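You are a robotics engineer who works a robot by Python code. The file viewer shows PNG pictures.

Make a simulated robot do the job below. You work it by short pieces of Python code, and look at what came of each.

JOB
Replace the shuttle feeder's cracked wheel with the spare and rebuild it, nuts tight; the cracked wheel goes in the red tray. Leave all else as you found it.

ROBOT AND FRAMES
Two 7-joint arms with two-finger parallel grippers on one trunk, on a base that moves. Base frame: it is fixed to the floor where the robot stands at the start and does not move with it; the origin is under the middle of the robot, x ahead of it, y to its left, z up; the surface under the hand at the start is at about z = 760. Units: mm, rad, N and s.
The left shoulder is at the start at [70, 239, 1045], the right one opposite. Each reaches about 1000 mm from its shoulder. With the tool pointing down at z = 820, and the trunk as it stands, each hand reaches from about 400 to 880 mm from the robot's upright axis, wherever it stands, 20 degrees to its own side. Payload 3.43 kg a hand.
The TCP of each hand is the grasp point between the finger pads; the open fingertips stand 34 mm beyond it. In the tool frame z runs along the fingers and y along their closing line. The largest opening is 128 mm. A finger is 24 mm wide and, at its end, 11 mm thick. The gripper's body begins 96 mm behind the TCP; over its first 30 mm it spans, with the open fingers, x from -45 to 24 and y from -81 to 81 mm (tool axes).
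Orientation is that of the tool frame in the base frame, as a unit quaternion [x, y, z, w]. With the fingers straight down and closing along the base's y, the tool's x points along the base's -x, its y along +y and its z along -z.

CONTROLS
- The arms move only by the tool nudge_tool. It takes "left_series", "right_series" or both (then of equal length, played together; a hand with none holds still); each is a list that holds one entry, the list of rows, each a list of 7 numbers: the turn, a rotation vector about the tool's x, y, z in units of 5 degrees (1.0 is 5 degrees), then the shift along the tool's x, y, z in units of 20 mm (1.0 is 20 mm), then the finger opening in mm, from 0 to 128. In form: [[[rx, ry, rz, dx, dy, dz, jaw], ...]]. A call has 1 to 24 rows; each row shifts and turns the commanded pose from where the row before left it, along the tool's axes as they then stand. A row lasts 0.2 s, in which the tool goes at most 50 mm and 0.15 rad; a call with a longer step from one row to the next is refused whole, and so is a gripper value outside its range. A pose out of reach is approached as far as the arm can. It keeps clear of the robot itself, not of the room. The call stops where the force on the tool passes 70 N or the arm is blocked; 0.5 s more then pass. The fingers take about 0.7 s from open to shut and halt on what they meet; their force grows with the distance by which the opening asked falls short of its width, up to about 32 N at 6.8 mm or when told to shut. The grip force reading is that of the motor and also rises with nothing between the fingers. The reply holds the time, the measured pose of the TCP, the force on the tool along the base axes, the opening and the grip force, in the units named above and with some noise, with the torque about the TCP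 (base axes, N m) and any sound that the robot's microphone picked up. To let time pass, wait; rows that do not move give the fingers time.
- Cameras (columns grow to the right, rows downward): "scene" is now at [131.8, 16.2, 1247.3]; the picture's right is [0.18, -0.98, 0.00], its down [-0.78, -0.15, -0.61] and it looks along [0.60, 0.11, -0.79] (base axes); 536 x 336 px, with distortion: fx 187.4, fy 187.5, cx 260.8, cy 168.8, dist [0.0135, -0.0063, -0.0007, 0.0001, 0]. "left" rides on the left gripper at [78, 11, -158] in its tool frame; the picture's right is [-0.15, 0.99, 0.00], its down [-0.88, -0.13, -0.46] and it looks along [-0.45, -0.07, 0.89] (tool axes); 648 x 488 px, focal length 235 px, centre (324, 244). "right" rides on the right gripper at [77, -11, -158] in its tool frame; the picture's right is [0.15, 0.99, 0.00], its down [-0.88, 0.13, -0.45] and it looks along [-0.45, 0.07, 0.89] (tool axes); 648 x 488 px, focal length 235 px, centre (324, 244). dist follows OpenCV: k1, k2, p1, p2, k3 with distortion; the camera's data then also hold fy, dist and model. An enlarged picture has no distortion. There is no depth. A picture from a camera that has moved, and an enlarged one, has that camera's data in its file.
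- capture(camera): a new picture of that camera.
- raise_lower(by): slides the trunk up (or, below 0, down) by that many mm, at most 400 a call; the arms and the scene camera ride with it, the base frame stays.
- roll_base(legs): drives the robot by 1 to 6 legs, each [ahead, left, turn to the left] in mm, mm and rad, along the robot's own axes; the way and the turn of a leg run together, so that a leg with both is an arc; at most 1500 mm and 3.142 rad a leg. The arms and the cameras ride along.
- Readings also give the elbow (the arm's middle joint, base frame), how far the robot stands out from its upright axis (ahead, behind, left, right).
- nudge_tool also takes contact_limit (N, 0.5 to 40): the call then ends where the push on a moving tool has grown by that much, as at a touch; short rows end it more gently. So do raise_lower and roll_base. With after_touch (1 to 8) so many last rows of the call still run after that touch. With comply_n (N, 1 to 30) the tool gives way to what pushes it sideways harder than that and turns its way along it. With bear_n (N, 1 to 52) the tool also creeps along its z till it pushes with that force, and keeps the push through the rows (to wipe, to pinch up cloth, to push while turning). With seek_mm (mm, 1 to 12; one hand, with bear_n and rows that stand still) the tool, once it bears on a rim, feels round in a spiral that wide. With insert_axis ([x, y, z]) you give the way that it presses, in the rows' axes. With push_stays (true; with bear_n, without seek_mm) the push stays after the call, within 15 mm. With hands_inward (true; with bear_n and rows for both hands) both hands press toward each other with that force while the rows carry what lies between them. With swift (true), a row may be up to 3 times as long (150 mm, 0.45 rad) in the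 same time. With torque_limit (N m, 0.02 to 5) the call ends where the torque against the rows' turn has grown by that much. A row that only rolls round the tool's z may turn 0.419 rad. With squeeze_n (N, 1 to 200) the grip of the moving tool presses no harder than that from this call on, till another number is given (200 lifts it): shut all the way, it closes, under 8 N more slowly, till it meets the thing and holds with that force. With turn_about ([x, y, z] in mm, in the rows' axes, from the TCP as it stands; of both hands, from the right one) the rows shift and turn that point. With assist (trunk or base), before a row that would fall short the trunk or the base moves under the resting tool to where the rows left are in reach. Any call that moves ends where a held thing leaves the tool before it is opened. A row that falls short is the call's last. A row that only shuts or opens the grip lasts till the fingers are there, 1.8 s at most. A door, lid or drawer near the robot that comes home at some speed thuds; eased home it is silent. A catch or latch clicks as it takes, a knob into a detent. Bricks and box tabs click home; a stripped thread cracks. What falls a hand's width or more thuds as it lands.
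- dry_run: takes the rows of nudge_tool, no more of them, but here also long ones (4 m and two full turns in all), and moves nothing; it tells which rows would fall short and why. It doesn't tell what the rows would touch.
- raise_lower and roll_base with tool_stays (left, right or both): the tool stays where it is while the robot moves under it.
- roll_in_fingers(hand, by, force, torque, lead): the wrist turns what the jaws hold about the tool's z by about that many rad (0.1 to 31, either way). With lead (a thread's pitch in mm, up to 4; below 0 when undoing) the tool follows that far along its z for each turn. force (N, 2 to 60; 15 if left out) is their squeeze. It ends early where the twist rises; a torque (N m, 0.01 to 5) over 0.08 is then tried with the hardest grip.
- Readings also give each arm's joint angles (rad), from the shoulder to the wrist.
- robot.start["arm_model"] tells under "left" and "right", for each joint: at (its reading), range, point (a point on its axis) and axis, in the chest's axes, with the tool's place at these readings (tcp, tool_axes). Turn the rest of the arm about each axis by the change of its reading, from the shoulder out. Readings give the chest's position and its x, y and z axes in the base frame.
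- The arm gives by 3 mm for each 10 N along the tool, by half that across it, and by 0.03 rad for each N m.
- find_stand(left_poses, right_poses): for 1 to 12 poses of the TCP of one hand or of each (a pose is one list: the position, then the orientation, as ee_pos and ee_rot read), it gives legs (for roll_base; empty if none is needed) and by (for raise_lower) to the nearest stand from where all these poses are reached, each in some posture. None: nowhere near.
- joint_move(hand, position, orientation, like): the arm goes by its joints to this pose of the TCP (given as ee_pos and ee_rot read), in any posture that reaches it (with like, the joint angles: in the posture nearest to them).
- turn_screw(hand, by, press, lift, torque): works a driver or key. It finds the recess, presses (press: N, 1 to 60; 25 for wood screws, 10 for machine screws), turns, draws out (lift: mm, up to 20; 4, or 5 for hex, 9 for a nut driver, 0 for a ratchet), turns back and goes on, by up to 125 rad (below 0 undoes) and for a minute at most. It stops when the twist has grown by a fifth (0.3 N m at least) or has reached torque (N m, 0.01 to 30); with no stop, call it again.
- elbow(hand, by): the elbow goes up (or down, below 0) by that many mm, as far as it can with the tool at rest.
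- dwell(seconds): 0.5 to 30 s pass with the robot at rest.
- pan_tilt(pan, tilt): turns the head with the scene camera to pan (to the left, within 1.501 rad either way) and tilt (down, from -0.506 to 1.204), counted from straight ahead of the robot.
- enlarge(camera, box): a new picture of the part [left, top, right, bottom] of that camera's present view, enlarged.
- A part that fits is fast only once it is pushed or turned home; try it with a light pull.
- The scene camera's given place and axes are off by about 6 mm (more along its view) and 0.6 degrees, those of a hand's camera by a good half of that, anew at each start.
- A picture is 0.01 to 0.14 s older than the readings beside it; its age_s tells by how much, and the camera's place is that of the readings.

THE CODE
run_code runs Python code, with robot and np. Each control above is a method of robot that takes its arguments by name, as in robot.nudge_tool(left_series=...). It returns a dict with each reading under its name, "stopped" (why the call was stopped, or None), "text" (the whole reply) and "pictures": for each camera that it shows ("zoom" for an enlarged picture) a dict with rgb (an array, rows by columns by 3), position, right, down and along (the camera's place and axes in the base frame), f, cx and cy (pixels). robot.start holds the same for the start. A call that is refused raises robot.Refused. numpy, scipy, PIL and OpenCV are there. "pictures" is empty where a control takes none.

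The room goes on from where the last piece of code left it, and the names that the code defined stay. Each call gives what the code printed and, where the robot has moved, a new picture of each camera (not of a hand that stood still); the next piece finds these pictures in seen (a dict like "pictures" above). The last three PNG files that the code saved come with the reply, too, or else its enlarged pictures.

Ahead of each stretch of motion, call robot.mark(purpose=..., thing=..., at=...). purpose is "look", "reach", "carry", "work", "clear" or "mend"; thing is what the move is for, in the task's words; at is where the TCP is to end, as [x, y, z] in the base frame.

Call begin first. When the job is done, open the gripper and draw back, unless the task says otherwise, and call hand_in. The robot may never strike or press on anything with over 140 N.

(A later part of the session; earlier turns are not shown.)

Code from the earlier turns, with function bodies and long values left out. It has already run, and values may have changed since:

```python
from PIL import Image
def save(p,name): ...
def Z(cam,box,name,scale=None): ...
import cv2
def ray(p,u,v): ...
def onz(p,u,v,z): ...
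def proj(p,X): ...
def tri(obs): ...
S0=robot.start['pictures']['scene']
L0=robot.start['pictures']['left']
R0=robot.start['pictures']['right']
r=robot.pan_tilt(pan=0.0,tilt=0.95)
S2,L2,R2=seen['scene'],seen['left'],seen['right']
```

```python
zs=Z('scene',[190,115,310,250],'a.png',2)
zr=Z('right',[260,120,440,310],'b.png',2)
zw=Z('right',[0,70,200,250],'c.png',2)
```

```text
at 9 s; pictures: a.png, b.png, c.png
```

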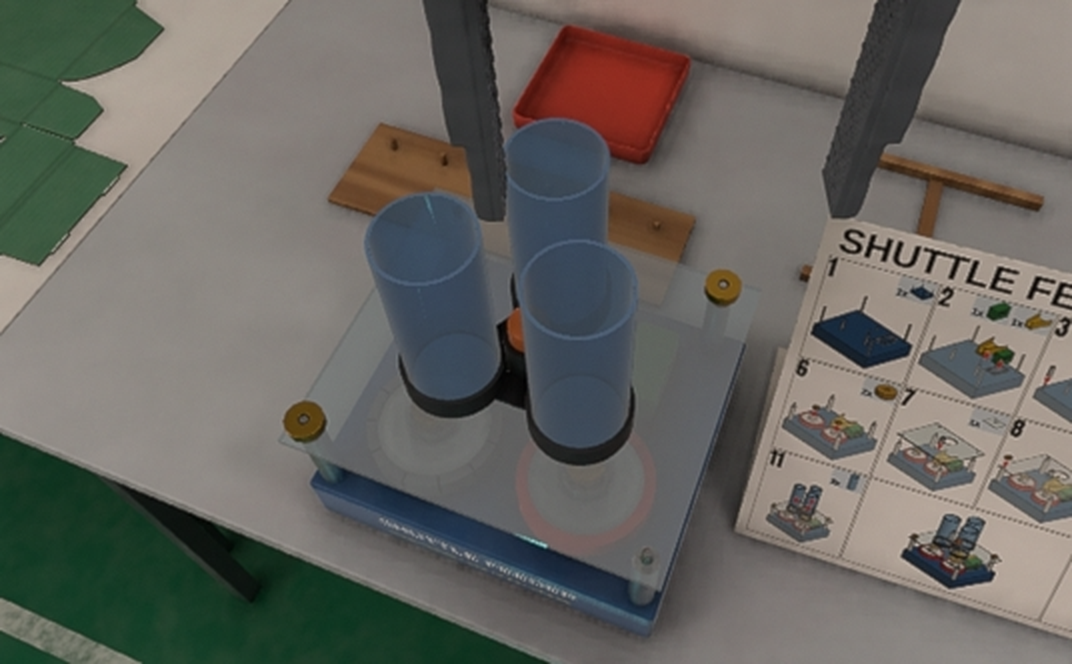

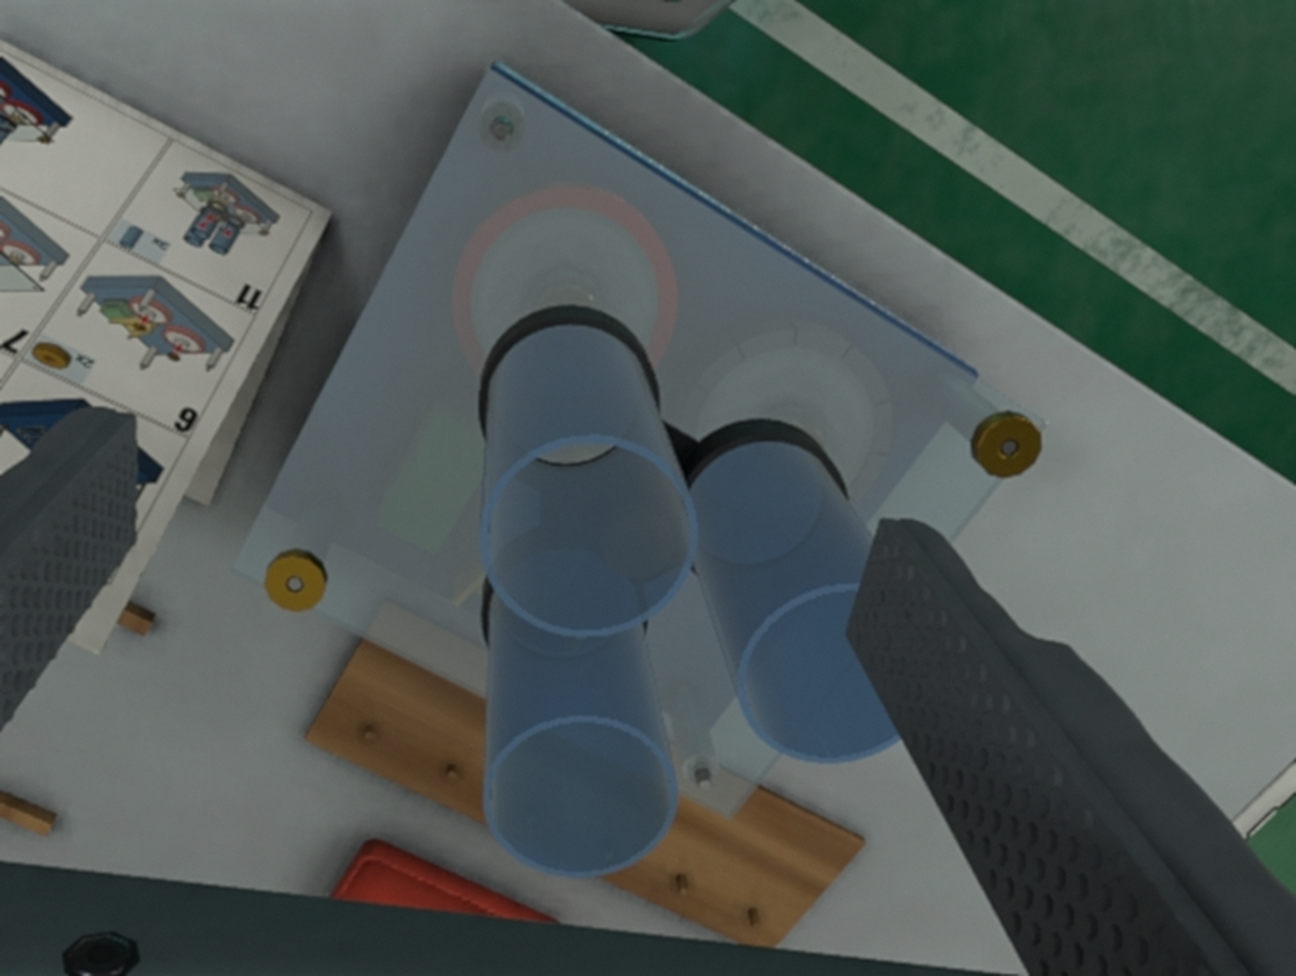

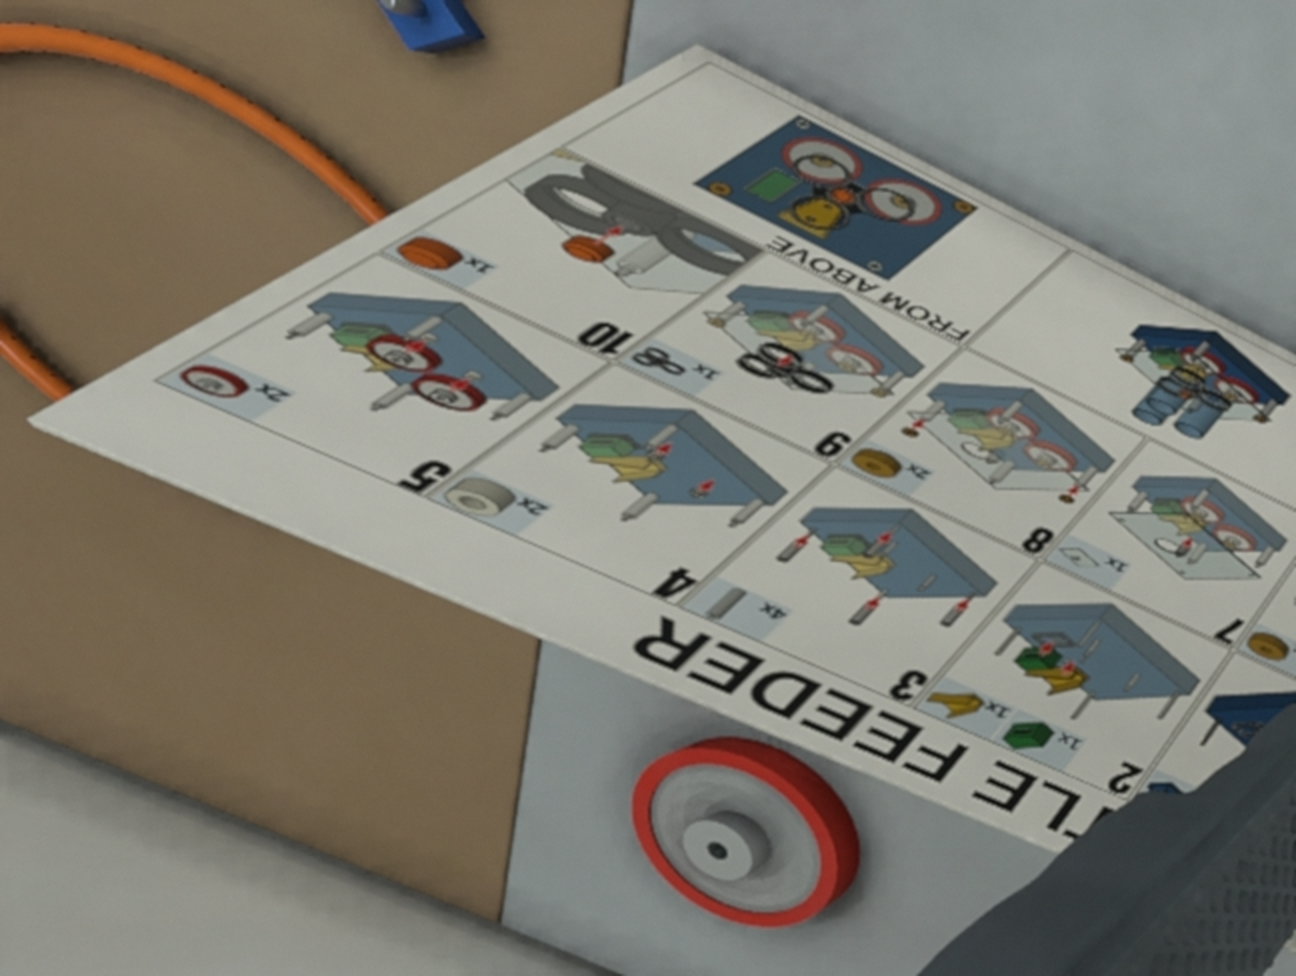

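```python
zl=Z('left',[0,30,280,240],'a.png',2)
zl2=Z('left',[0,170,320,320],'c.png',2)
def H(p,u,v,s=2): return (p,(u+0.5)/s-0.5,(v+0.5)/s-0.5)
th=np.arctan2(-338,848)
U=np.array([np.cos(th),np.sin(th),0]);V=np.array([-np.sin(th),np.cos(th),0])
def uv(X): return np.array([X@U,X@V,X[2]])
def T(name,obs):
    X,e=tri(obs); print(name,X,'uv',uv(X),e); return X
T('nutFL',[H(zs,303,419),H(zr,1008,447),(L2,211,103),(L0,41,73),(R0,509,283)])
T('nutBR',[H(zs,722,285),H(zr,294,584),(S0,335.5,126)])
T('studFR',[H(zs,646,553),H(zr,501,127),(R0,320,169),(L2,63,64)])
T('studBL',[H(zr,703,779),H(zl2,828,353),(L0,90,296)])
T('tubeL',[H(zs,424,238),H(zr,830,672),H(zl2,408,72)])
T('tubeR',[H(zs,579,289),H(zr,590,535)])
T('tubeB',[H(zs,557,159),H(zr,580,795),H(zl2,308,298)])
T('spare hub',[H(zw,717,851),H(zl2,30,449)])
T('peg1',[H(zs,394,142),H(zr,753,919),H(zl2,1124,516)])
T('peg2',[H(zs,444,156),H(zr,682,886),H(zl2,1046,500)])
T('peg6',[H(zs,657,222),H(zr,368,734),H(zl2,722,432)])
T('board BL',[H(zs,381,124),H(zr,772,948),H(zl2,1165,547)])
T('board FL',[H(zs,329,199),H(zr,863,840),H(zl2,1189,415)])
T('board BR',[H(zs,695,216),H(zr,306,737),H(zl2,683,453)])
for n,q in [('rest',(186,322)),('rest',(516,385)),('rest',(251,532)),('rest',(545,580))]:
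    X=onz(*H(zl2,*q),772);print(n,X,uv(X))
for q in [(565,27),(691,57),(648,158),(513,110)]:
    X=onz(*H(zs,*q),780);print('tray',X,uv(X))
T('sheet TL',[H(zs,835,220),H(zr,98,652),H(zl2,42,323)])
T('sheet TR',[H(zw,28,421),(S2,444,192)])
T('sheet BL',[H(zs,735,527),H(zr,330,210)])
```

```text
nutFL [420.9 204.9 922.9] uv [315.2 346.2 922.9] [13.0, 4.3, 3.5, 3.6, 6.4]
nutBR [ 535.5 -106.2  936.9] uv [536.8  99.6 936.9] [7.3, 10.2, 5.8]
studFR [323.7 -41.  920.9] uv [315.9  81.8 920.9] [11.7, 6.5, 4.3, 5.9]
studBL [623.8 106.1 914.3] uv [540.2 329.5 914.3] [2.8, 1.6, 2.7]
tubeL [ 466.    98.5 1087.2] uv [ 396.4  264.  1087.2] [9.9, 8.1, 6.2]
tubeR [ 415.5    1.6 1117.6] uv [ 385.4  155.3 1117.6] [6.0, 6.0]
tubeB [ 530.5   19.  1088.8] uv [ 485.7  214.  1088.8] [8.6, 7.2, 2.8]
spare hub [ 638.7 -575.6  799.4] uv [ 806.4 -298.2  799.4] [0.3, 0.3]
peg1 [823.4 210.7 785.3] uv [686.8 500.6 785.3] [12.4, 11.4, 2.6]
peg2 [800.2 153.9 787.5] uv [686.3 439.3 787.5] [12.6, 11.1, 3.4]
peg6 [708.7 -73.  787.9] uv [685.3 194.6 787.9] [12.7, 10.9, 4.7]
board BL [860.6 233.8 773.5] uv [712.8 535.9 773.5] [12.9, 12.9, 1.5]
board FL [753.7 275.2 770.9] uv [598.2 534.7 770.9] [12.4, 10.6, 4.3]
board BR [ 721.7 -113.6  782. ] uv [712.5 161.7 782. ] [12.4, 11.4, 3.5]
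rest [ 570.7 -428.8  772. ] [ 688.9 -187.   772. ]
rest [ 651.6 -216.4  772. ] [685.4  40.2 772. ]
rest [ 738.6 -496.1  772. ] [ 869.8 -187.4  772. ]
rest [ 816.6 -283.1  772. ] [863.4  39.4 772. ]
tray [1037.6   30.5  780. ] [952.6 412.5 780. ]
tray [ 983.2 -122.6  780. ] [958.7 250.1 780. ]
tray [820.  -64.5 780. ] [785.6 243.7 780. ]
tray [893.9  88.3 780. ] [797.7 413.  780. ]
sheet TL [ 530.  -173.8 1028.7] uv [ 556.7   34.8 1028.7] [6.0, 5.0, 2.4]
sheet TR [ 382.  -506.9 1079.4] uv [ 542.5 -329.4 1079.4] [1.2, 1.2]
sheet BL [ 371.1 -113.4  868.5] uv [386.7  32.1 868.5] [5.6, 5.6]
at 9 s; pictures: a.png, c.png
```

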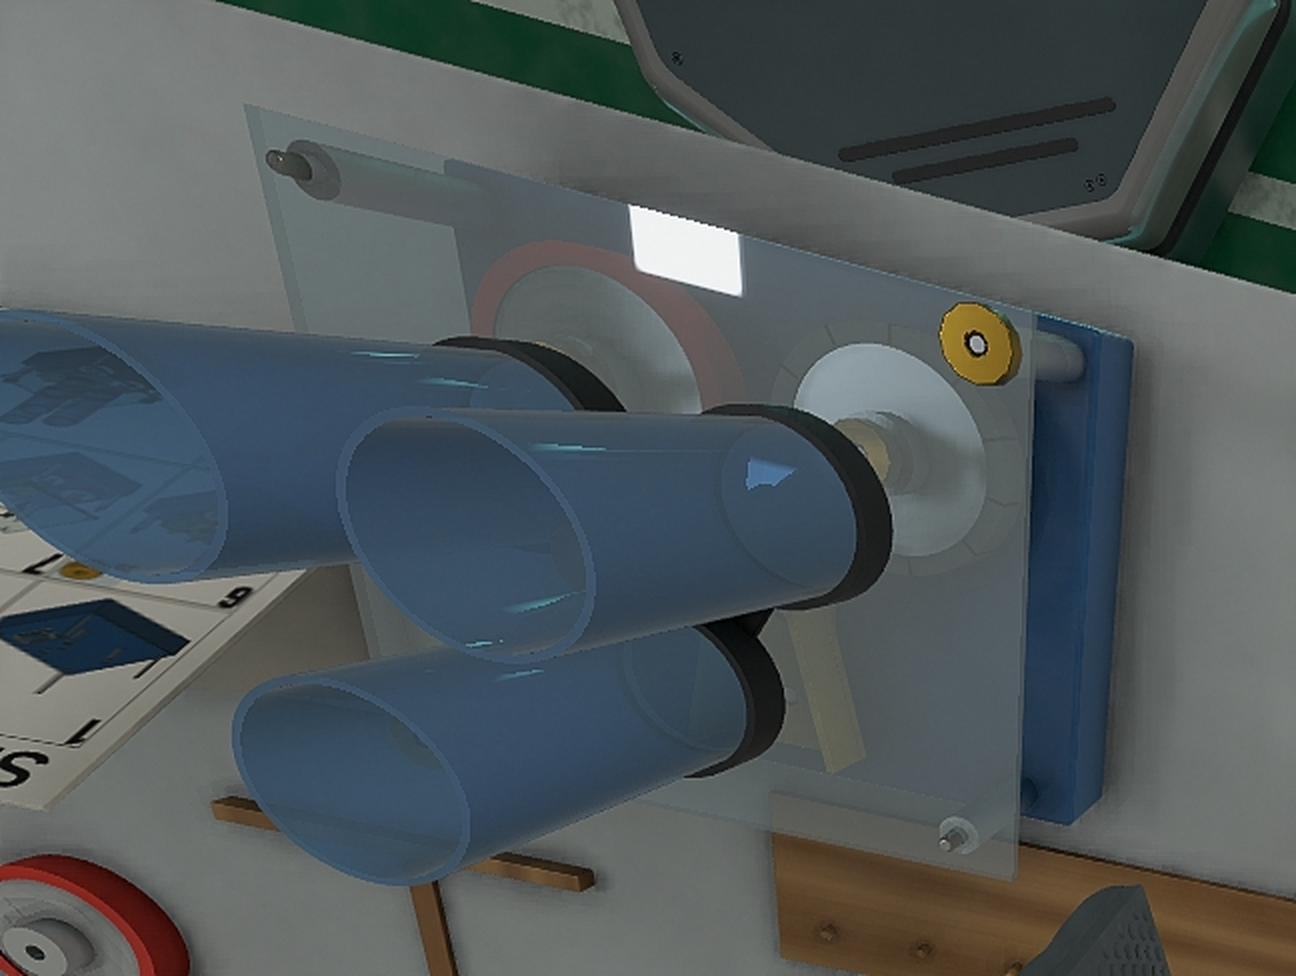

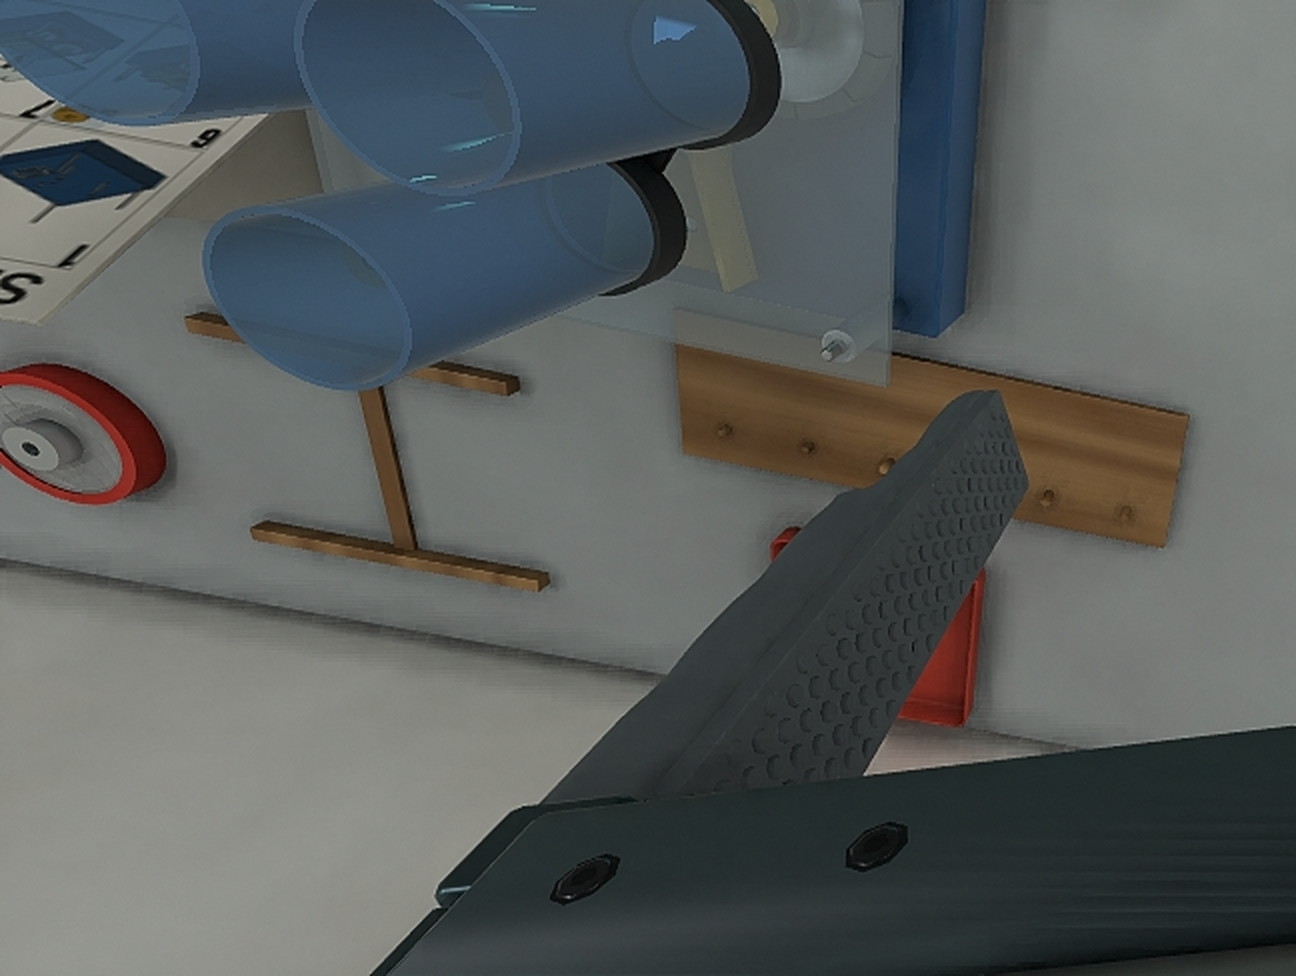

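```python
from scipy.spatial.transform import Rotation as Rot
from scipy.optimize import least_squares
from PIL import ImageDraw
SZ={'scene':(536,336),'left':(648,488),'right':(648,488)}
def zoomat(cam,u,v,k=6):
    W,Hh=SZ[cam]; w=W/k; h=Hh/k
    l=min(max(u-w/2,0),W-w); t=min(max(v-h/2,0),Hh-h)
    p=robot.enlarge(camera=cam,box=[int(l),int(t),int(l)+int(round(w)),int(t)+int(round(h))])['pictures']['zoom']
    p['cam']=cam
    return p
def montage(cam,items,name,tile=300,mag=10,cols=4,base=None):
    """items: (name,u,v) in the plain picture; returns dict name-> virtual camera in montage pixels"""
    base=base or robot.capture(camera=cam)['pictures'][cam]
    rows=(len(items)+cols-1)//cols
    im=Image.new('RGB',(tile*cols,tile*rows)); out={}
    for i,(n,u,v) in enumerate(items):
        z=zoomat(cam,u,v)
        o,d=ray(base,u,v); c=proj(z,np.array(z['position'])+d*500)
        s=mag*base['f']/z['f']
        M=np.array([[s,0,tile/2-s*c[0]],[0,s,tile/2-s*c[1]]])
        t=cv2.warpAffine(z['rgb'],M,(tile,tile),flags=cv2.INTER_CUBIC)
        lo,hi=np.percentile(t,0.5),np.percentile(t,99.8)
        t=np.clip((t.astype(float)-lo*0.7)/max(hi-lo*0.7,30)*240,0,255).astype(np.uint8)
        x0,y0=tile*(i%cols),tile*(i//cols)
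        im.paste(Image.fromarray(t),(x0,y0))
        dr=ImageDraw.Draw(im); dr.text((x0+3,y0+3),n,fill=(255,0,255)); dr.rectangle([x0,y0,x0+tile-1,y0+tile-1],outline=(0,0,0))
        for a,b in [((-150,0),(-135,0)),((135,0),(150,0)),((0,-150),(0,-135)),((0,135),(0,150))]:
            dr.line([x0+tile/2+a[0]*tile/300,y0+tile/2+a[1]*tile/300,x0+tile/2+b[0]*tile/300,y0+tile/2+b[1]*tile/300],fill=(255,0,255))
        q={k:z[k] for k in ('position','right','down','along')}
        q.update(f=z['f']*s,cx=s*z['cx']+M[0,2]+x0,cy=s*z['cy']+M[1,2]+y0,cam=cam)
        out[n]=q
    im.save(name); return out
def back(z,base,u,v,s=2):
    o,d=ray(*H(z,u,v,s)); return proj(base,np.array(base['position'])+d*500)
mS2=montage('scene',[(n,*back(zs,S2,*q)) for n,q in [('nutFL',(303,419)),('nutBR',(722,285)),('studFR',(646,553)),('boardBL',(381,124)),('boardFL',(329,199)),('boardBR',(695,216)),('baseFL',(311,483))]]+[('tableFL',131,198),('spare',377,171),('sheetTR',444,192),('sheetTL',307,159),('sheetBL',291,220)],'a.png')
mL2=montage('left',[(n,*back(zl,L2,*q)) for n,q in [('nutFL',(976,344)),('studFR',(274,158)),('studBL',(946,841)),('baseFL',(1133,340)),('spare',(35,952)),('sheetTL',(47,808))]]+[(n,*back(zl2,L2,*q)) for n,q in [('boardBL',(1165,547)),('boardFL',(1189,415)),('boardBR',(683,453))]]+[('tableFL',398,125),('tipA',245,228),('tipB',402,205)],'b.png')
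mR2=montage('right',[(n,*back(zr,R2,*q)) for n,q in [('nutFL',(1008,447)),('nutBR',(294,584)),('studFR',(501,127)),('studBL',(703,779)),('boardFL',(863,840)),('boardBR',(306,737)),('sheetTL',(98,652)),('sheetBL',(330,210))]]+[('spare',*back(zw,R2,717,851)),('tableFL',508,235),('tipA',246,207),('tipB',395,228)],'c.png')
```

```text
at 9 s; pictures: a.png, b.png, c.png
```

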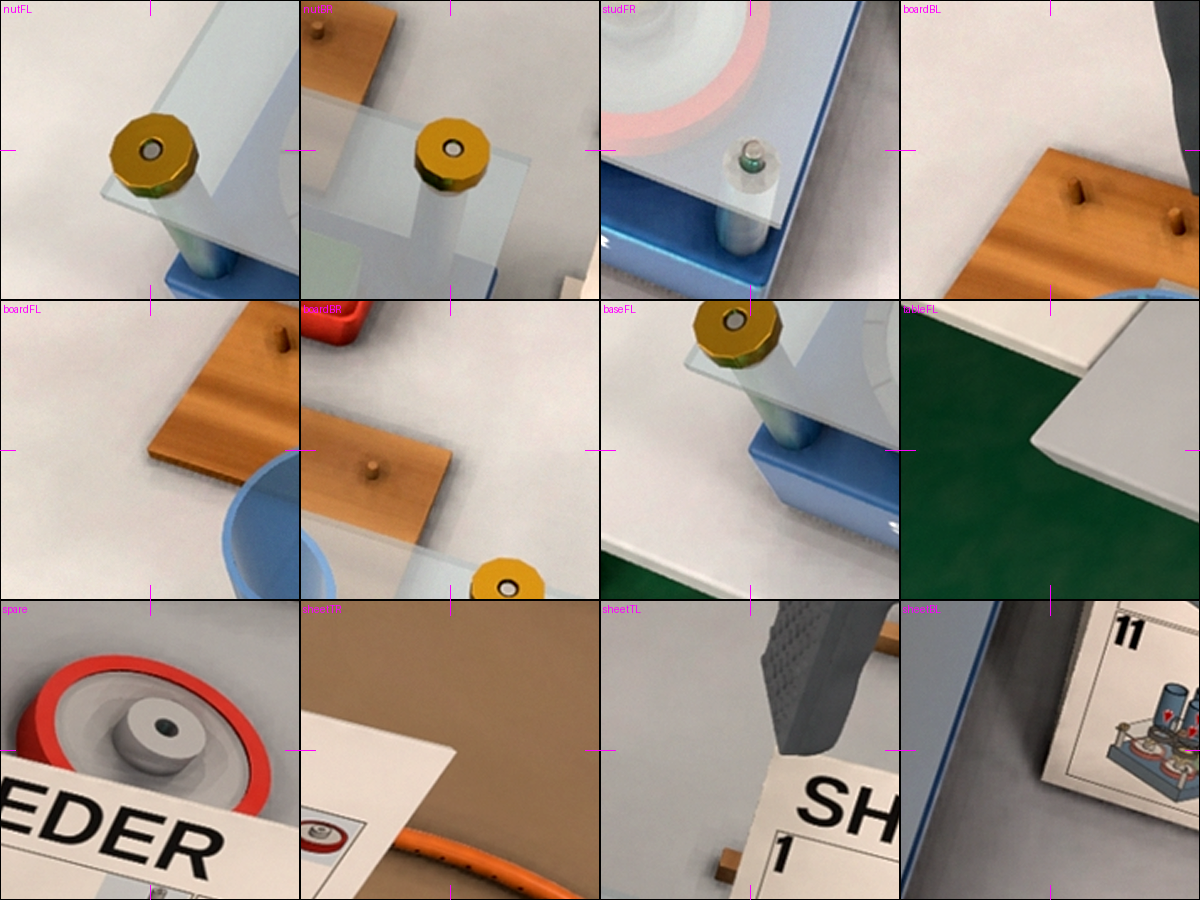

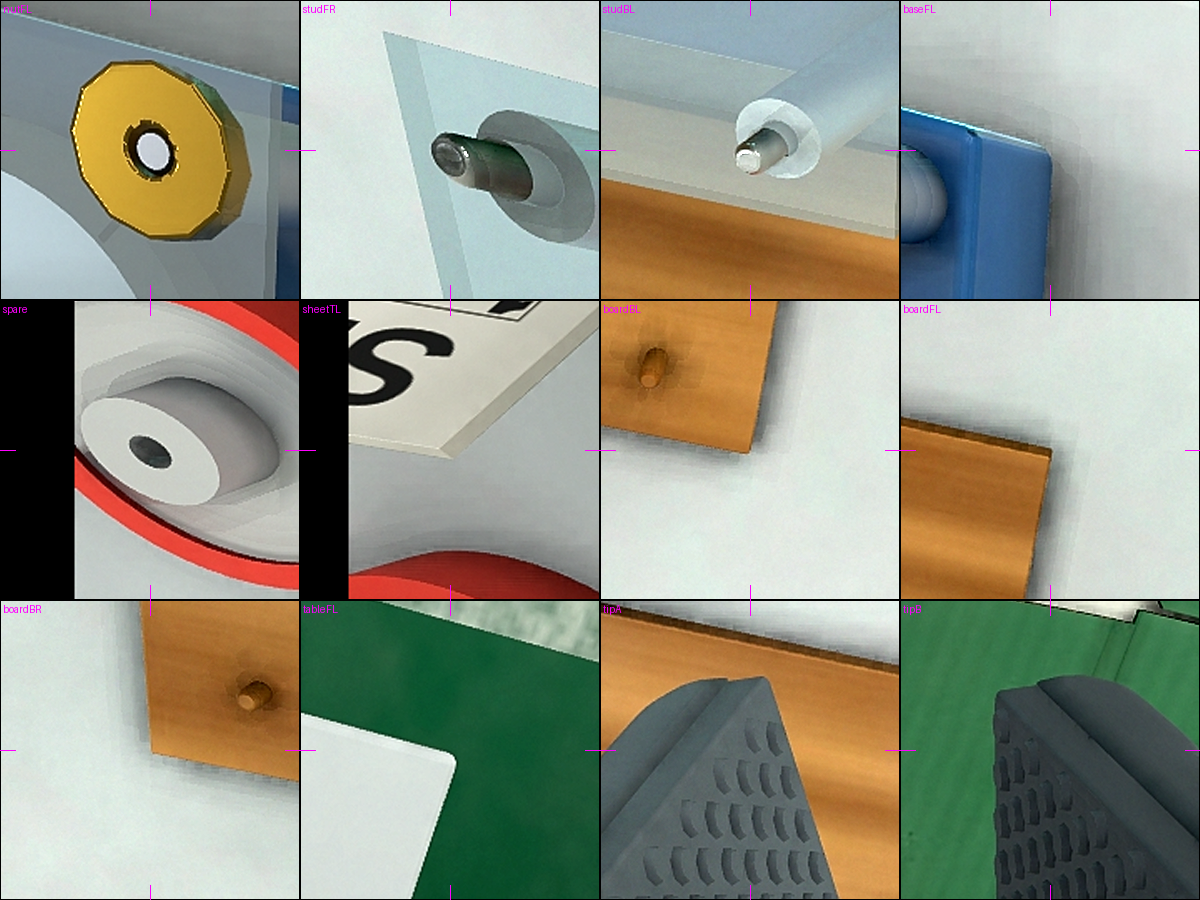

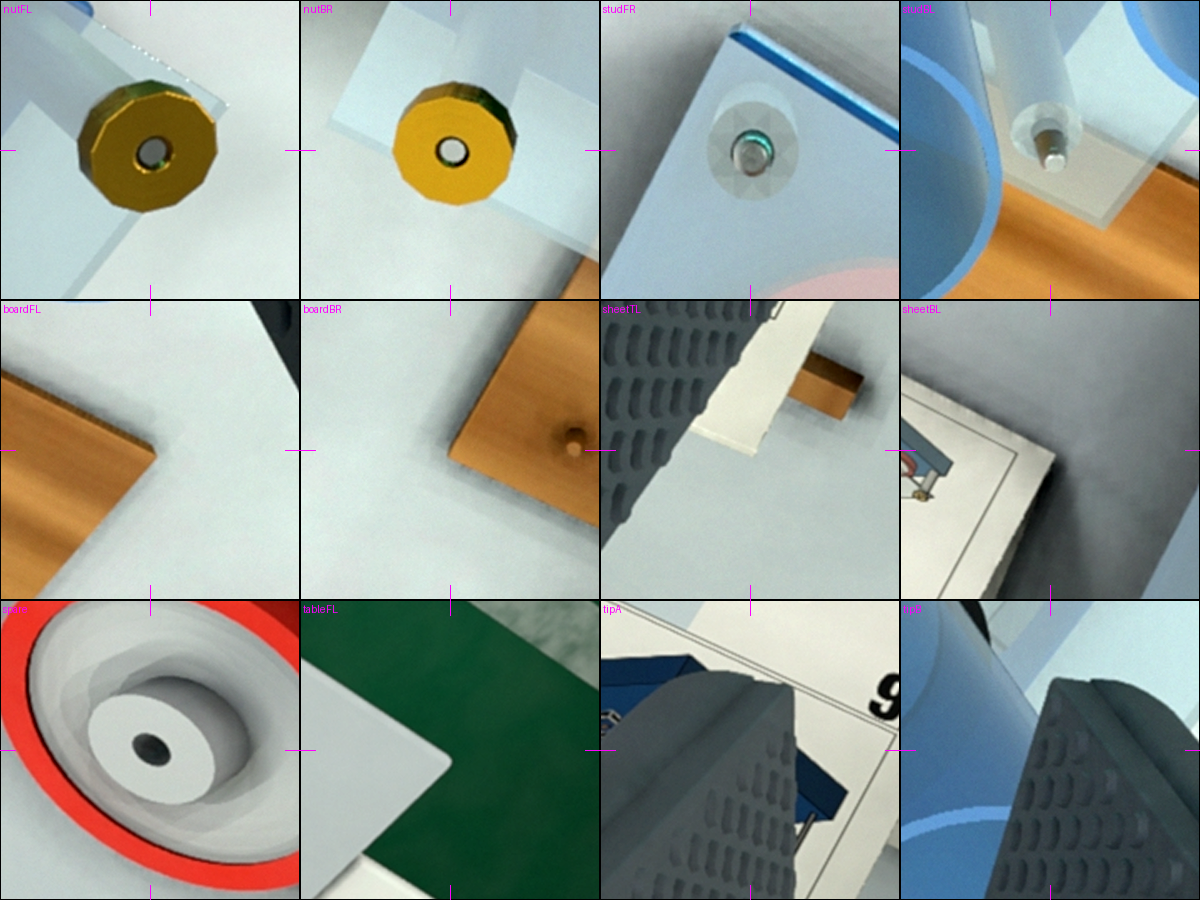

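```python
def montage_plain(items,name,tile=300,mag=10,cols=4):
    rows=(len(items)+cols-1)//cols
    im=Image.new('RGB',(tile*cols,tile*rows)); out={}
    for i,(n,cam,z,u,v) in enumerate(items):
        s=mag;c=(u,v)
        M=np.array([[s,0,tile/2-s*c[0]],[0,s,tile/2-s*c[1]]],float)
        t=cv2.warpAffine(z['rgb'],M,(tile,tile),flags=cv2.INTER_CUBIC)
        lo,hi=np.percentile(t,0.5),np.percentile(t,99.8)
        t=np.clip((t.astype(float)-lo*0.7)/max(hi-lo*0.7,30)*240,0,255).astype(np.uint8)
        x0,y0=tile*(i%cols),tile*(i//cols)
        im.paste(Image.fromarray(t),(x0,y0))
        dr=ImageDraw.Draw(im); dr.text((x0+3,y0+3),n,fill=(255,0,255)); dr.rectangle([x0,y0,x0+tile-1,y0+tile-1],outline=(0,0,0))
        q={k:z[k] for k in ('position','right','down','along')}
        q.update(f=z['f']*s,cx=s*z['cx']+M[0,2]+x0,cy=s*z['cy']+M[1,2]+y0,cam=cam)
        if 'dist' in z: q['dist']=z['dist']; q['fy']=z['fy']*s
        out[n]=q
    im.save(name); return out
m0=montage_plain([('L nutFL','left',L0,41,73),('L studBL','left',L0,90,296),('L tableFL','left',L0,456,126),('L boardFL','left',L0,276,286),
 ('R nutFL','right',R0,509,283),('R studFR','right',R0,320,169),('R tableFL','right',R0,606,296),('R sheetBL','right',R0,265,187),
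 ('S nutFL','scene',S0,204,143),('S nutBR','scene',S0,335,126),('S studFR','scene',S0,304,197),('S tableFL','scene',S0,121,141)],'a.png')
fl=Z('left',[200,180,440,290],'b.png',2)
fr=Z('right',[200,180,440,290],'c.png',2)
```

```text
at 9 s; pictures: a.png, b.png, c.png
```

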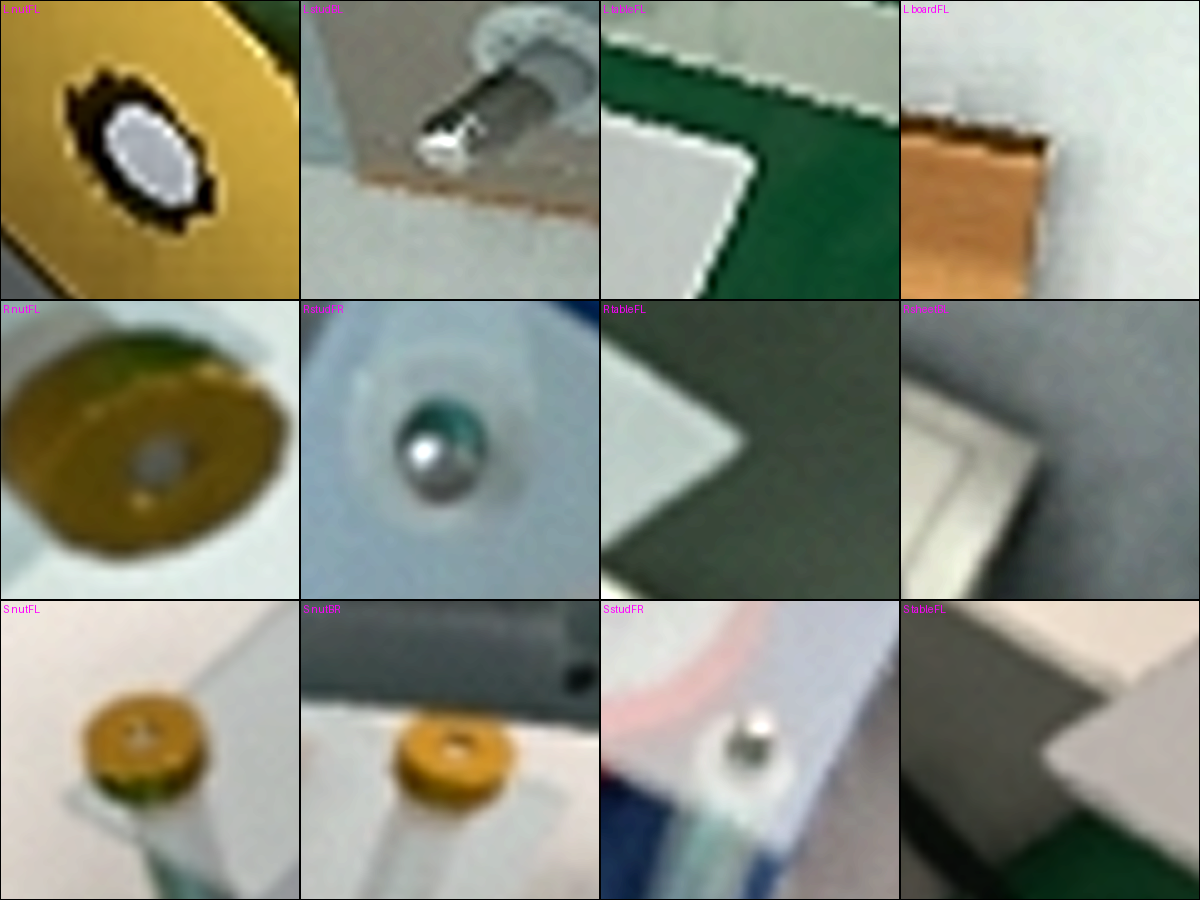

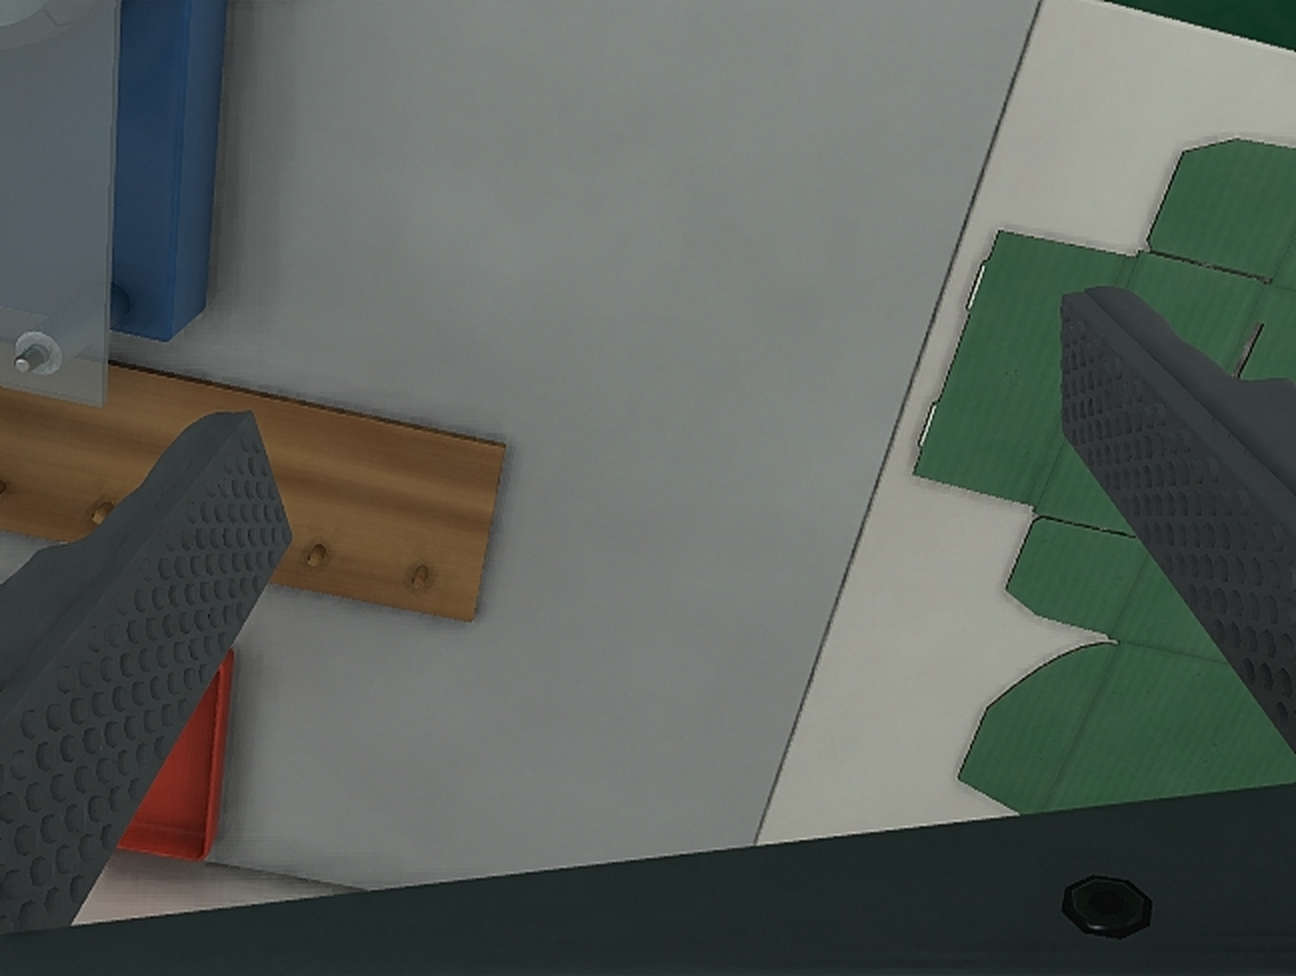

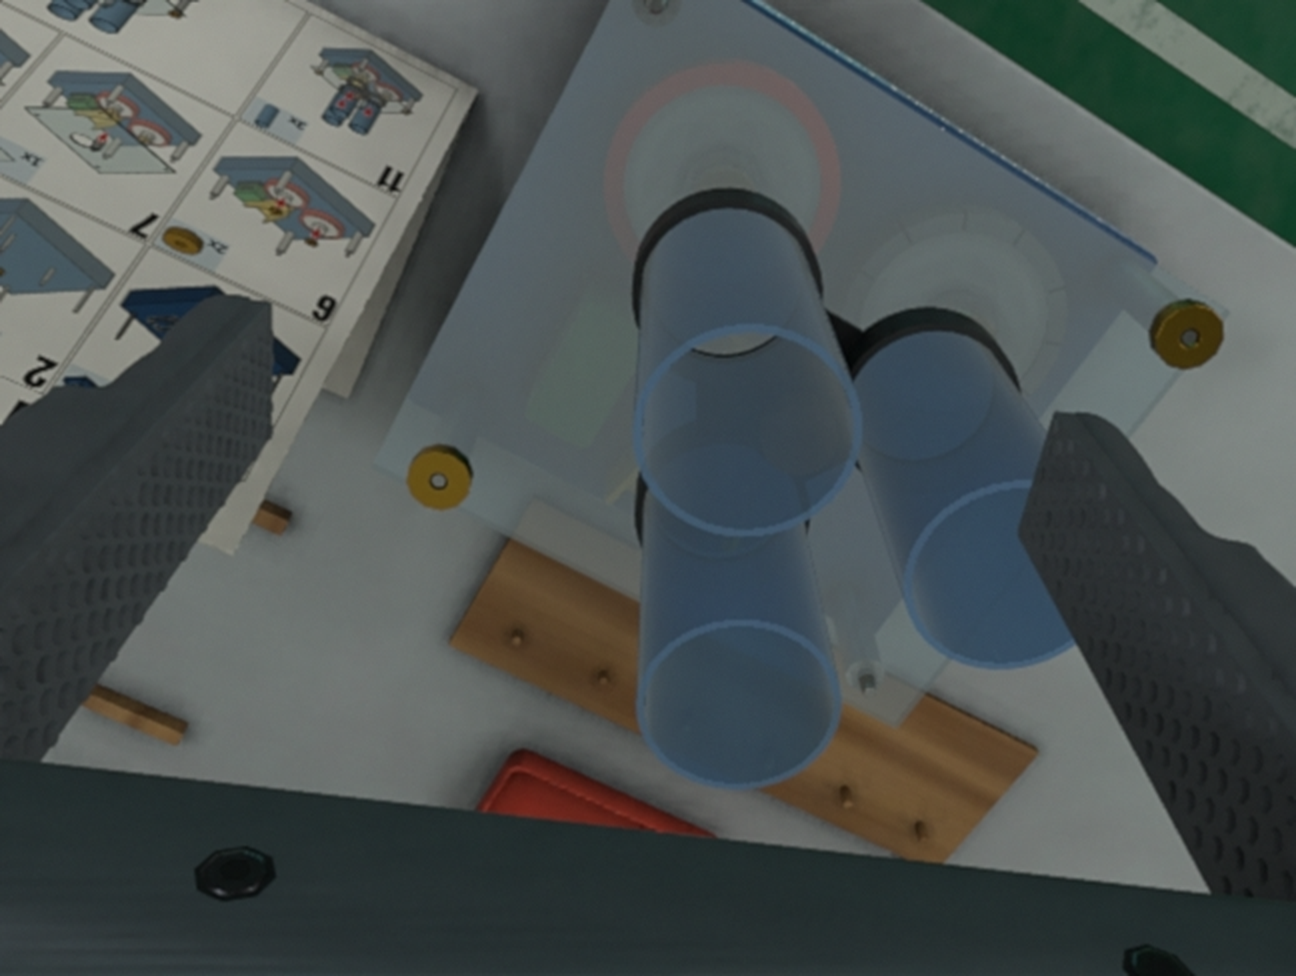

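```python
def pose(r,h): return np.array(r[h+'_ee_pos'],float),Rot.from_quat(r[h+'_ee_rot']).as_matrix()
def camR(p): 
    M=np.stack([p['right'],p['down'],p['along']],1); u_,s_,v_=np.linalg.svd(M); return u_@v_
mounts={'left':[],'right':[]}
def add_mount(h,n=1):
    for i in range(n):
        r=robot.capture(camera=h); p=r['pictures'][h]
        if h+'_ee_pos' not in r: print(r.keys()); return
        t,R=pose(r,h); mounts[h].append((R.T@(p['position']-t),R.T@camR(p)))
for h in mounts:
    p=robot.start['pictures'][h]; t,R=pose(robot.start,h); mounts[h].append((R.T@(p['position']-t),R.T@camR(p)))
    add_mount(h,4)
    for m in mounts[h]: print(h,np.round(m[0],2).tolist(),np.round(Rot.from_matrix(m[1]).as_rotvec(),4).tolist())
r=robot.capture(camera='left'); print({k:v for k,v in r.items() if k not in('pictures',)})
```

```text
dict_keys(['stopped', 'text', 'taken', 'pictures'])
left [79.14, 12.52, -158.47] [-0.3502, -0.4046, 1.6804]
dict_keys(['stopped', 'text', 'taken', 'pictures'])
right [77.92, -12.6, -159.44] [-0.3904, -0.337, 1.3961]
{'stopped': None, 'text': 'taken', 'taken': ''}
at 9 s; pictures: none, as the robot has not moved
```

```python
OBS=[]  # (point name, cam, picture, u, v, sigma in rad)
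def ob(n,p,u,v,sig=0.0015,cam=None): OBS.append((n,cam or p['cam'],p,u,v,sig))
for n,u,v in [('nutFL',151,150),('nutBR',453,149),('studFR',753,149),('boardBL',1049,148),('boardFL',148,451),('boardBR',451,452),('tableFL',1030,439),('spare',167,728),('sheetBL',1042,779)]: ob(n,mS2[n],u,v,0.002)
ob('peg1',mS2['boardBL'],1076,184,0.002); ob('peg6',mS2['boardBR'],373,466,0.002)
for n,u,v in [('nutFL',153,151),('studFR',448,157),('studBL',747,160),('spare',150,452),('boardBL',749,453),('boardFL',1051,456),('boardBR',152,752),('tableFL',456,762)]: ob(n,mL2[n],u,v)
ob('peg1',mL2['boardBL'],649,380); ob('peg6',mL2['boardBR'],246,701)
for n,u,v in [('nutFL',153,152),('nutBR',452,151),('studFR',752,158),('studBL',1054,161),('boardFL',156,456),('boardBR',448,457),('sheetBL',1054,456),('spare',151,749),('tableFL',453,762)]: ob(n,mR2[n],u,v)
ob('peg6',mR2['boardBR'],574,449)
for n,u,v in [('L nutFL',152,155),('L studBL',443,149),('L tableFL',756,160),('L boardFL',1045,155),('R nutFL',160,464),('R studFR',440,462),('R tableFL',748,440),('R sheetBL',1040,445),('S nutFL',143,737),('S nutBR',458,745),('S studFR',757,727),('S tableFL',1042,757)]: ob(n[2:],m0[n],u,v,0.003)
last=robot.dwell(seconds=0.5) if False else None
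TIPS=[] # (cam, ray in nominal camera coords, sx, y)
def camray(p,u,v):
    o,d=ray(p,u,v); return camR(p).T@d
for cam,z,pts in [('left',fl,[(251,411,1,-1),(292,536,-1,-1),(1061,296,1,1),(1063,437,-1,1)]),('right',fr,[(270,303,1,-1),(271,434,-1,-1),(1056,413,1,1),(1018,530,-1,1)])]:
    for u,v,sx,sy in pts: TIPS.append((cam,camray(*H(z,u,v)),sx,sy*64))
MOUNT={h:mounts[h][0] for h in mounts}
for cam,d,sx,y in TIPS:
    t,R=MOUNT[cam]; dd=R@d; X=t+dd*(34-t[2])/dd[2]; print(cam,sx,y,X)
CAMS=['scene','left','right']; CAL={c:np.zeros(6) for c in CAMS}; PTS={}
def corr(p,cam=None,cal=None):
    cam=cam or p['cam']; c=CAL[cam] if cal is None else cal
    R=camR(p); R2_=R@Rot.from_rotvec(c[:3]).as_matrix()
    q=dict(p); q['position']=np.array(p['position'])+R@c[3:]; q['right'],q['down'],q['along']=R2_.T; q['cam']=cam
    return q
def BA(verbose=True,usetips=True,extra=None):
    names=sorted({o[0] for o in OBS}); names=[n for n in names if sum(o[0]==n for o in OBS)>1]
    pre=[(names.index(n),CAMS.index(c),np.array(p['position'],float),camR(p),camray(p,u,v),s,n) for n,c,p,u,v,s in OBS if n in names]
    x0=np.concatenate([CAL[c] for c in CAMS]+[[11.0]]+[tri([(o[2],o[3],o[4]) for o in OBS if o[0]==n])[0] for n in names])
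    def res(x,det=False):
        out=[];Rc=[Rot.from_rotvec(x[6*i:6*i+3]).as_matrix() for i in range(3)]
        for k,c,t,R,d,s,n in pre:
            e=Rc[c].T@(R.T@(x[19+3*k:22+3*k]-t)-x[6*c+3:6*c+6]); L=np.linalg.norm(e); e=e/L
            out.append((e-d)/np.hypot(s,0.4/L))
            if det: print(n,CAMS[c],round(np.linalg.norm(e-d)*L,1),end='; ')
        if usetips:
          for cam,d,sx,y in TIPS:
            c=CAMS.index(cam);t,R=MOUNT[cam]
            e=Rc[c].T@(R.T@(np.array([sx*x[18],y,34])-t)-x[6*c+3:6*c+6]); L=np.linalg.norm(e); e/=L
            out.append((e-d)/0.004)
            if det: print('tip',cam,round(np.linalg.norm(e-d)*L,1),end='; ')
        for i,c in enumerate(CAMS):
            out.append(x[6*i:6*i+3]/(0.01 if i==0 else 0.006)); out.append(x[6*i+3:6*i+6]/(6 if i==0 else 3.5))
        if extra: out.append(extra({n:x[19+3*k:22+3*k] for k,n in enumerate(names)}))
        return np.concatenate(out)
    s=least_squares(res,x0,loss='soft_l1',x_scale='jac'); x=s.x
    for i,c in enumerate(CAMS): CAL[c]=x[6*i:6*i+6]
    for k,n in enumerate(names): PTS[n]=x[19+3*k:22+3*k]
    if verbose:
        res(x,True); print('\ncost',s.cost,'halfw',x[18])
        for c in CAMS: print(c,np.round(np.degrees(CAL[c][:3]),2).tolist(),CAL[c][3:])
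        for n in names: print(n,PTS[n],uv(PTS[n]))
BA(usetips=False)
BA()
```

```text
left 1 -64 [ 14.3 -65.6  34. ]
left -1 -64 [ -8.8 -65.3  34. ]
left 1 64 [14.5 64.5 34. ]
left -1 64 [-9.4 64.7 34. ]
right 1 -64 [ 11.4 -66.1  34. ]
right -1 -64 [-10.9 -65.8  34. ]
right 1 64 [11.4 60.8 34. ]
right -1 64 [-10.2  60.4  34. ]
nutFL scene 0.2; nutBR scene 0.5; studFR scene 0.4; boardBL scene 0.3; boardFL scene 0.1; boardBR scene 0.4; tableFL scene 0.2; spare scene 0.3; sheetBL scene 0.6; peg1 scene 0.3; peg6 scene 0.3; nutFL left 0.4; studFR left 0.3; studBL left 0.4; spare left 0.1; boardBL left 0.1; boardFL left 0.3; boardBR left 0.0; tableFL left 0.7; peg1 left 0.1; peg6 left 0.2; nutFL right 0.4; nutBR right 0.2; studFR right 0.3; studBL right 0.6; boardFL right 0.5; boardBR right 0.2; sheetBL right 0.0; spare right 0.1; tableFL right 0.6; peg6 right 0.3; nutFL left 0.3; studBL left 0.3; tableFL left 0.9; boardFL left 1.1; nutFL right 0.8; studFR right 0.3; tableFL right 0.9; sheetBL right 0.4; nutFL scene 0.8; nutBR scene 1.0; studFR scene 0.7; tableFL scene 0.3; 
cost 5.149900995434256 halfw 188.75948269419013
scene [-0.74, 0.03, 0.18] [ 5.3  5.1 -3.7]
left [0.25, -0.0, -0.13] [0.7 0.7 3.2]
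right [-0.12, 0.15, 0.02] [ 1.3 -0.2 -2.6]
boardBL [863.9 234.2 764. ] [715.8 537.4 764. ]
boardBR [ 725.3 -118.6  765.7] [717.7 158.4 765.7]
boardFL [753.3 277.4 762.4] [597.  536.6 762.4]
nutBR [ 535.3 -112.4  924.1] [538.9  93.8 924.1]
nutFL [419.6 206.  921.3] [313.5 346.8 921.3]
peg1 [825.2 211.8 777.2] [688.1 502.3 777.2]
peg6 [710.4 -76.  773.7] [688.1 192.5 773.7]
sheetBL [ 387.9 -128.4  761. ] [407.9  24.4 761. ]
spare [ 640.6 -575.4  796.2] [ 808.1 -297.3  796.2]
studBL [624.4 110.1 916.7] [539.3 333.5 916.7]
studFR [321.1 -42.9 918.5] [314.1  79.  918.5]
tableFL [516.  604.4 754.4] [255.6 752.6 754.4]
nutFL scene 0.1; nutBR scene 0.5; studFR scene 0.6; boardBL scene 0.3; boardFL scene 0.1; boardBR scene 0.3; tableFL scene 0.3; spare scene 0.4; sheetBL scene 0.7; peg1 scene 0.3; peg6 scene 0.4; nutFL left 0.4; studFR left 0.3; studBL left 0.4; spare left 0.0; boardBL left 0.1; boardFL left 0.4; boardBR left 0.1; tableFL left 0.7; peg1 left 0.1; peg6 left 0.2; nutFL right 0.5; nutBR right 0.2; studFR right 0.3; studBL right 0.7; boardFL right 0.6; boardBR right 0.2; sheetBL right 0.1; spare right 0.2; tableFL right 0.6; peg6 right 0.3; nutFL left 0.4; studBL left 0.3; tableFL left 0.8; boardFL left 1.1; nutFL right 0.8; studFR right 0.3; tableFL right 0.8; sheetBL right 0.5; nutFL scene 0.7; nutBR scene 1.0; studFR scene 0.7; tableFL scene 0.6; tip left 0.2; tip left 0.3; tip left 0.3; tip left 0.4; tip right 0.2; tip right 0.0; tip right 0.4; tip right 0.3; 
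cost 6.249655595585702 halfw 11.356854058232875
scene [-0.76, 0.1, 0.32] [ 4.4  4.1 -2.8]
left [0.28, -0.06, 0.02] [1.  2.9 4.3]
right [-0.15, 0.07, 0.17] [ 2.1  0.4 -2. ]
boardBL [865.5 233.4 764. ] [717.6 537.3 764. ]
boardBR [ 726.  -118.9  765.6] [718.5 158.3 765.6]
boardFL [755.  276.9 762.5] [598.8 536.8 762.5]
nutBR [ 536.1 -112.3  923.7] [539.6  94.2 923.7]
nutFL [421.3 206.4 921.3] [314.9 347.7 921.3]
peg1 [826.7 211.2 777.1] [689.8 502.3 777.1]
peg6 [711.2 -76.2 773.6] [688.9 192.5 773.6]
sheetBL [ 388.7 -127.8  760.6] [408.4  25.2 760.6]
spare [ 640.1 -575.5  795.9] [ 807.7 -297.6  795.9]
studBL [625.8 110.  916.7] [540.6 333.9 916.7]
studFR [321.9 -42.1 918.4] [314.6  80.1 918.4]
tableFL [518.8 604.7 754.2] [258.1 753.8 754.2]
at 9 s; pictures: none, as the robot has not moved
```

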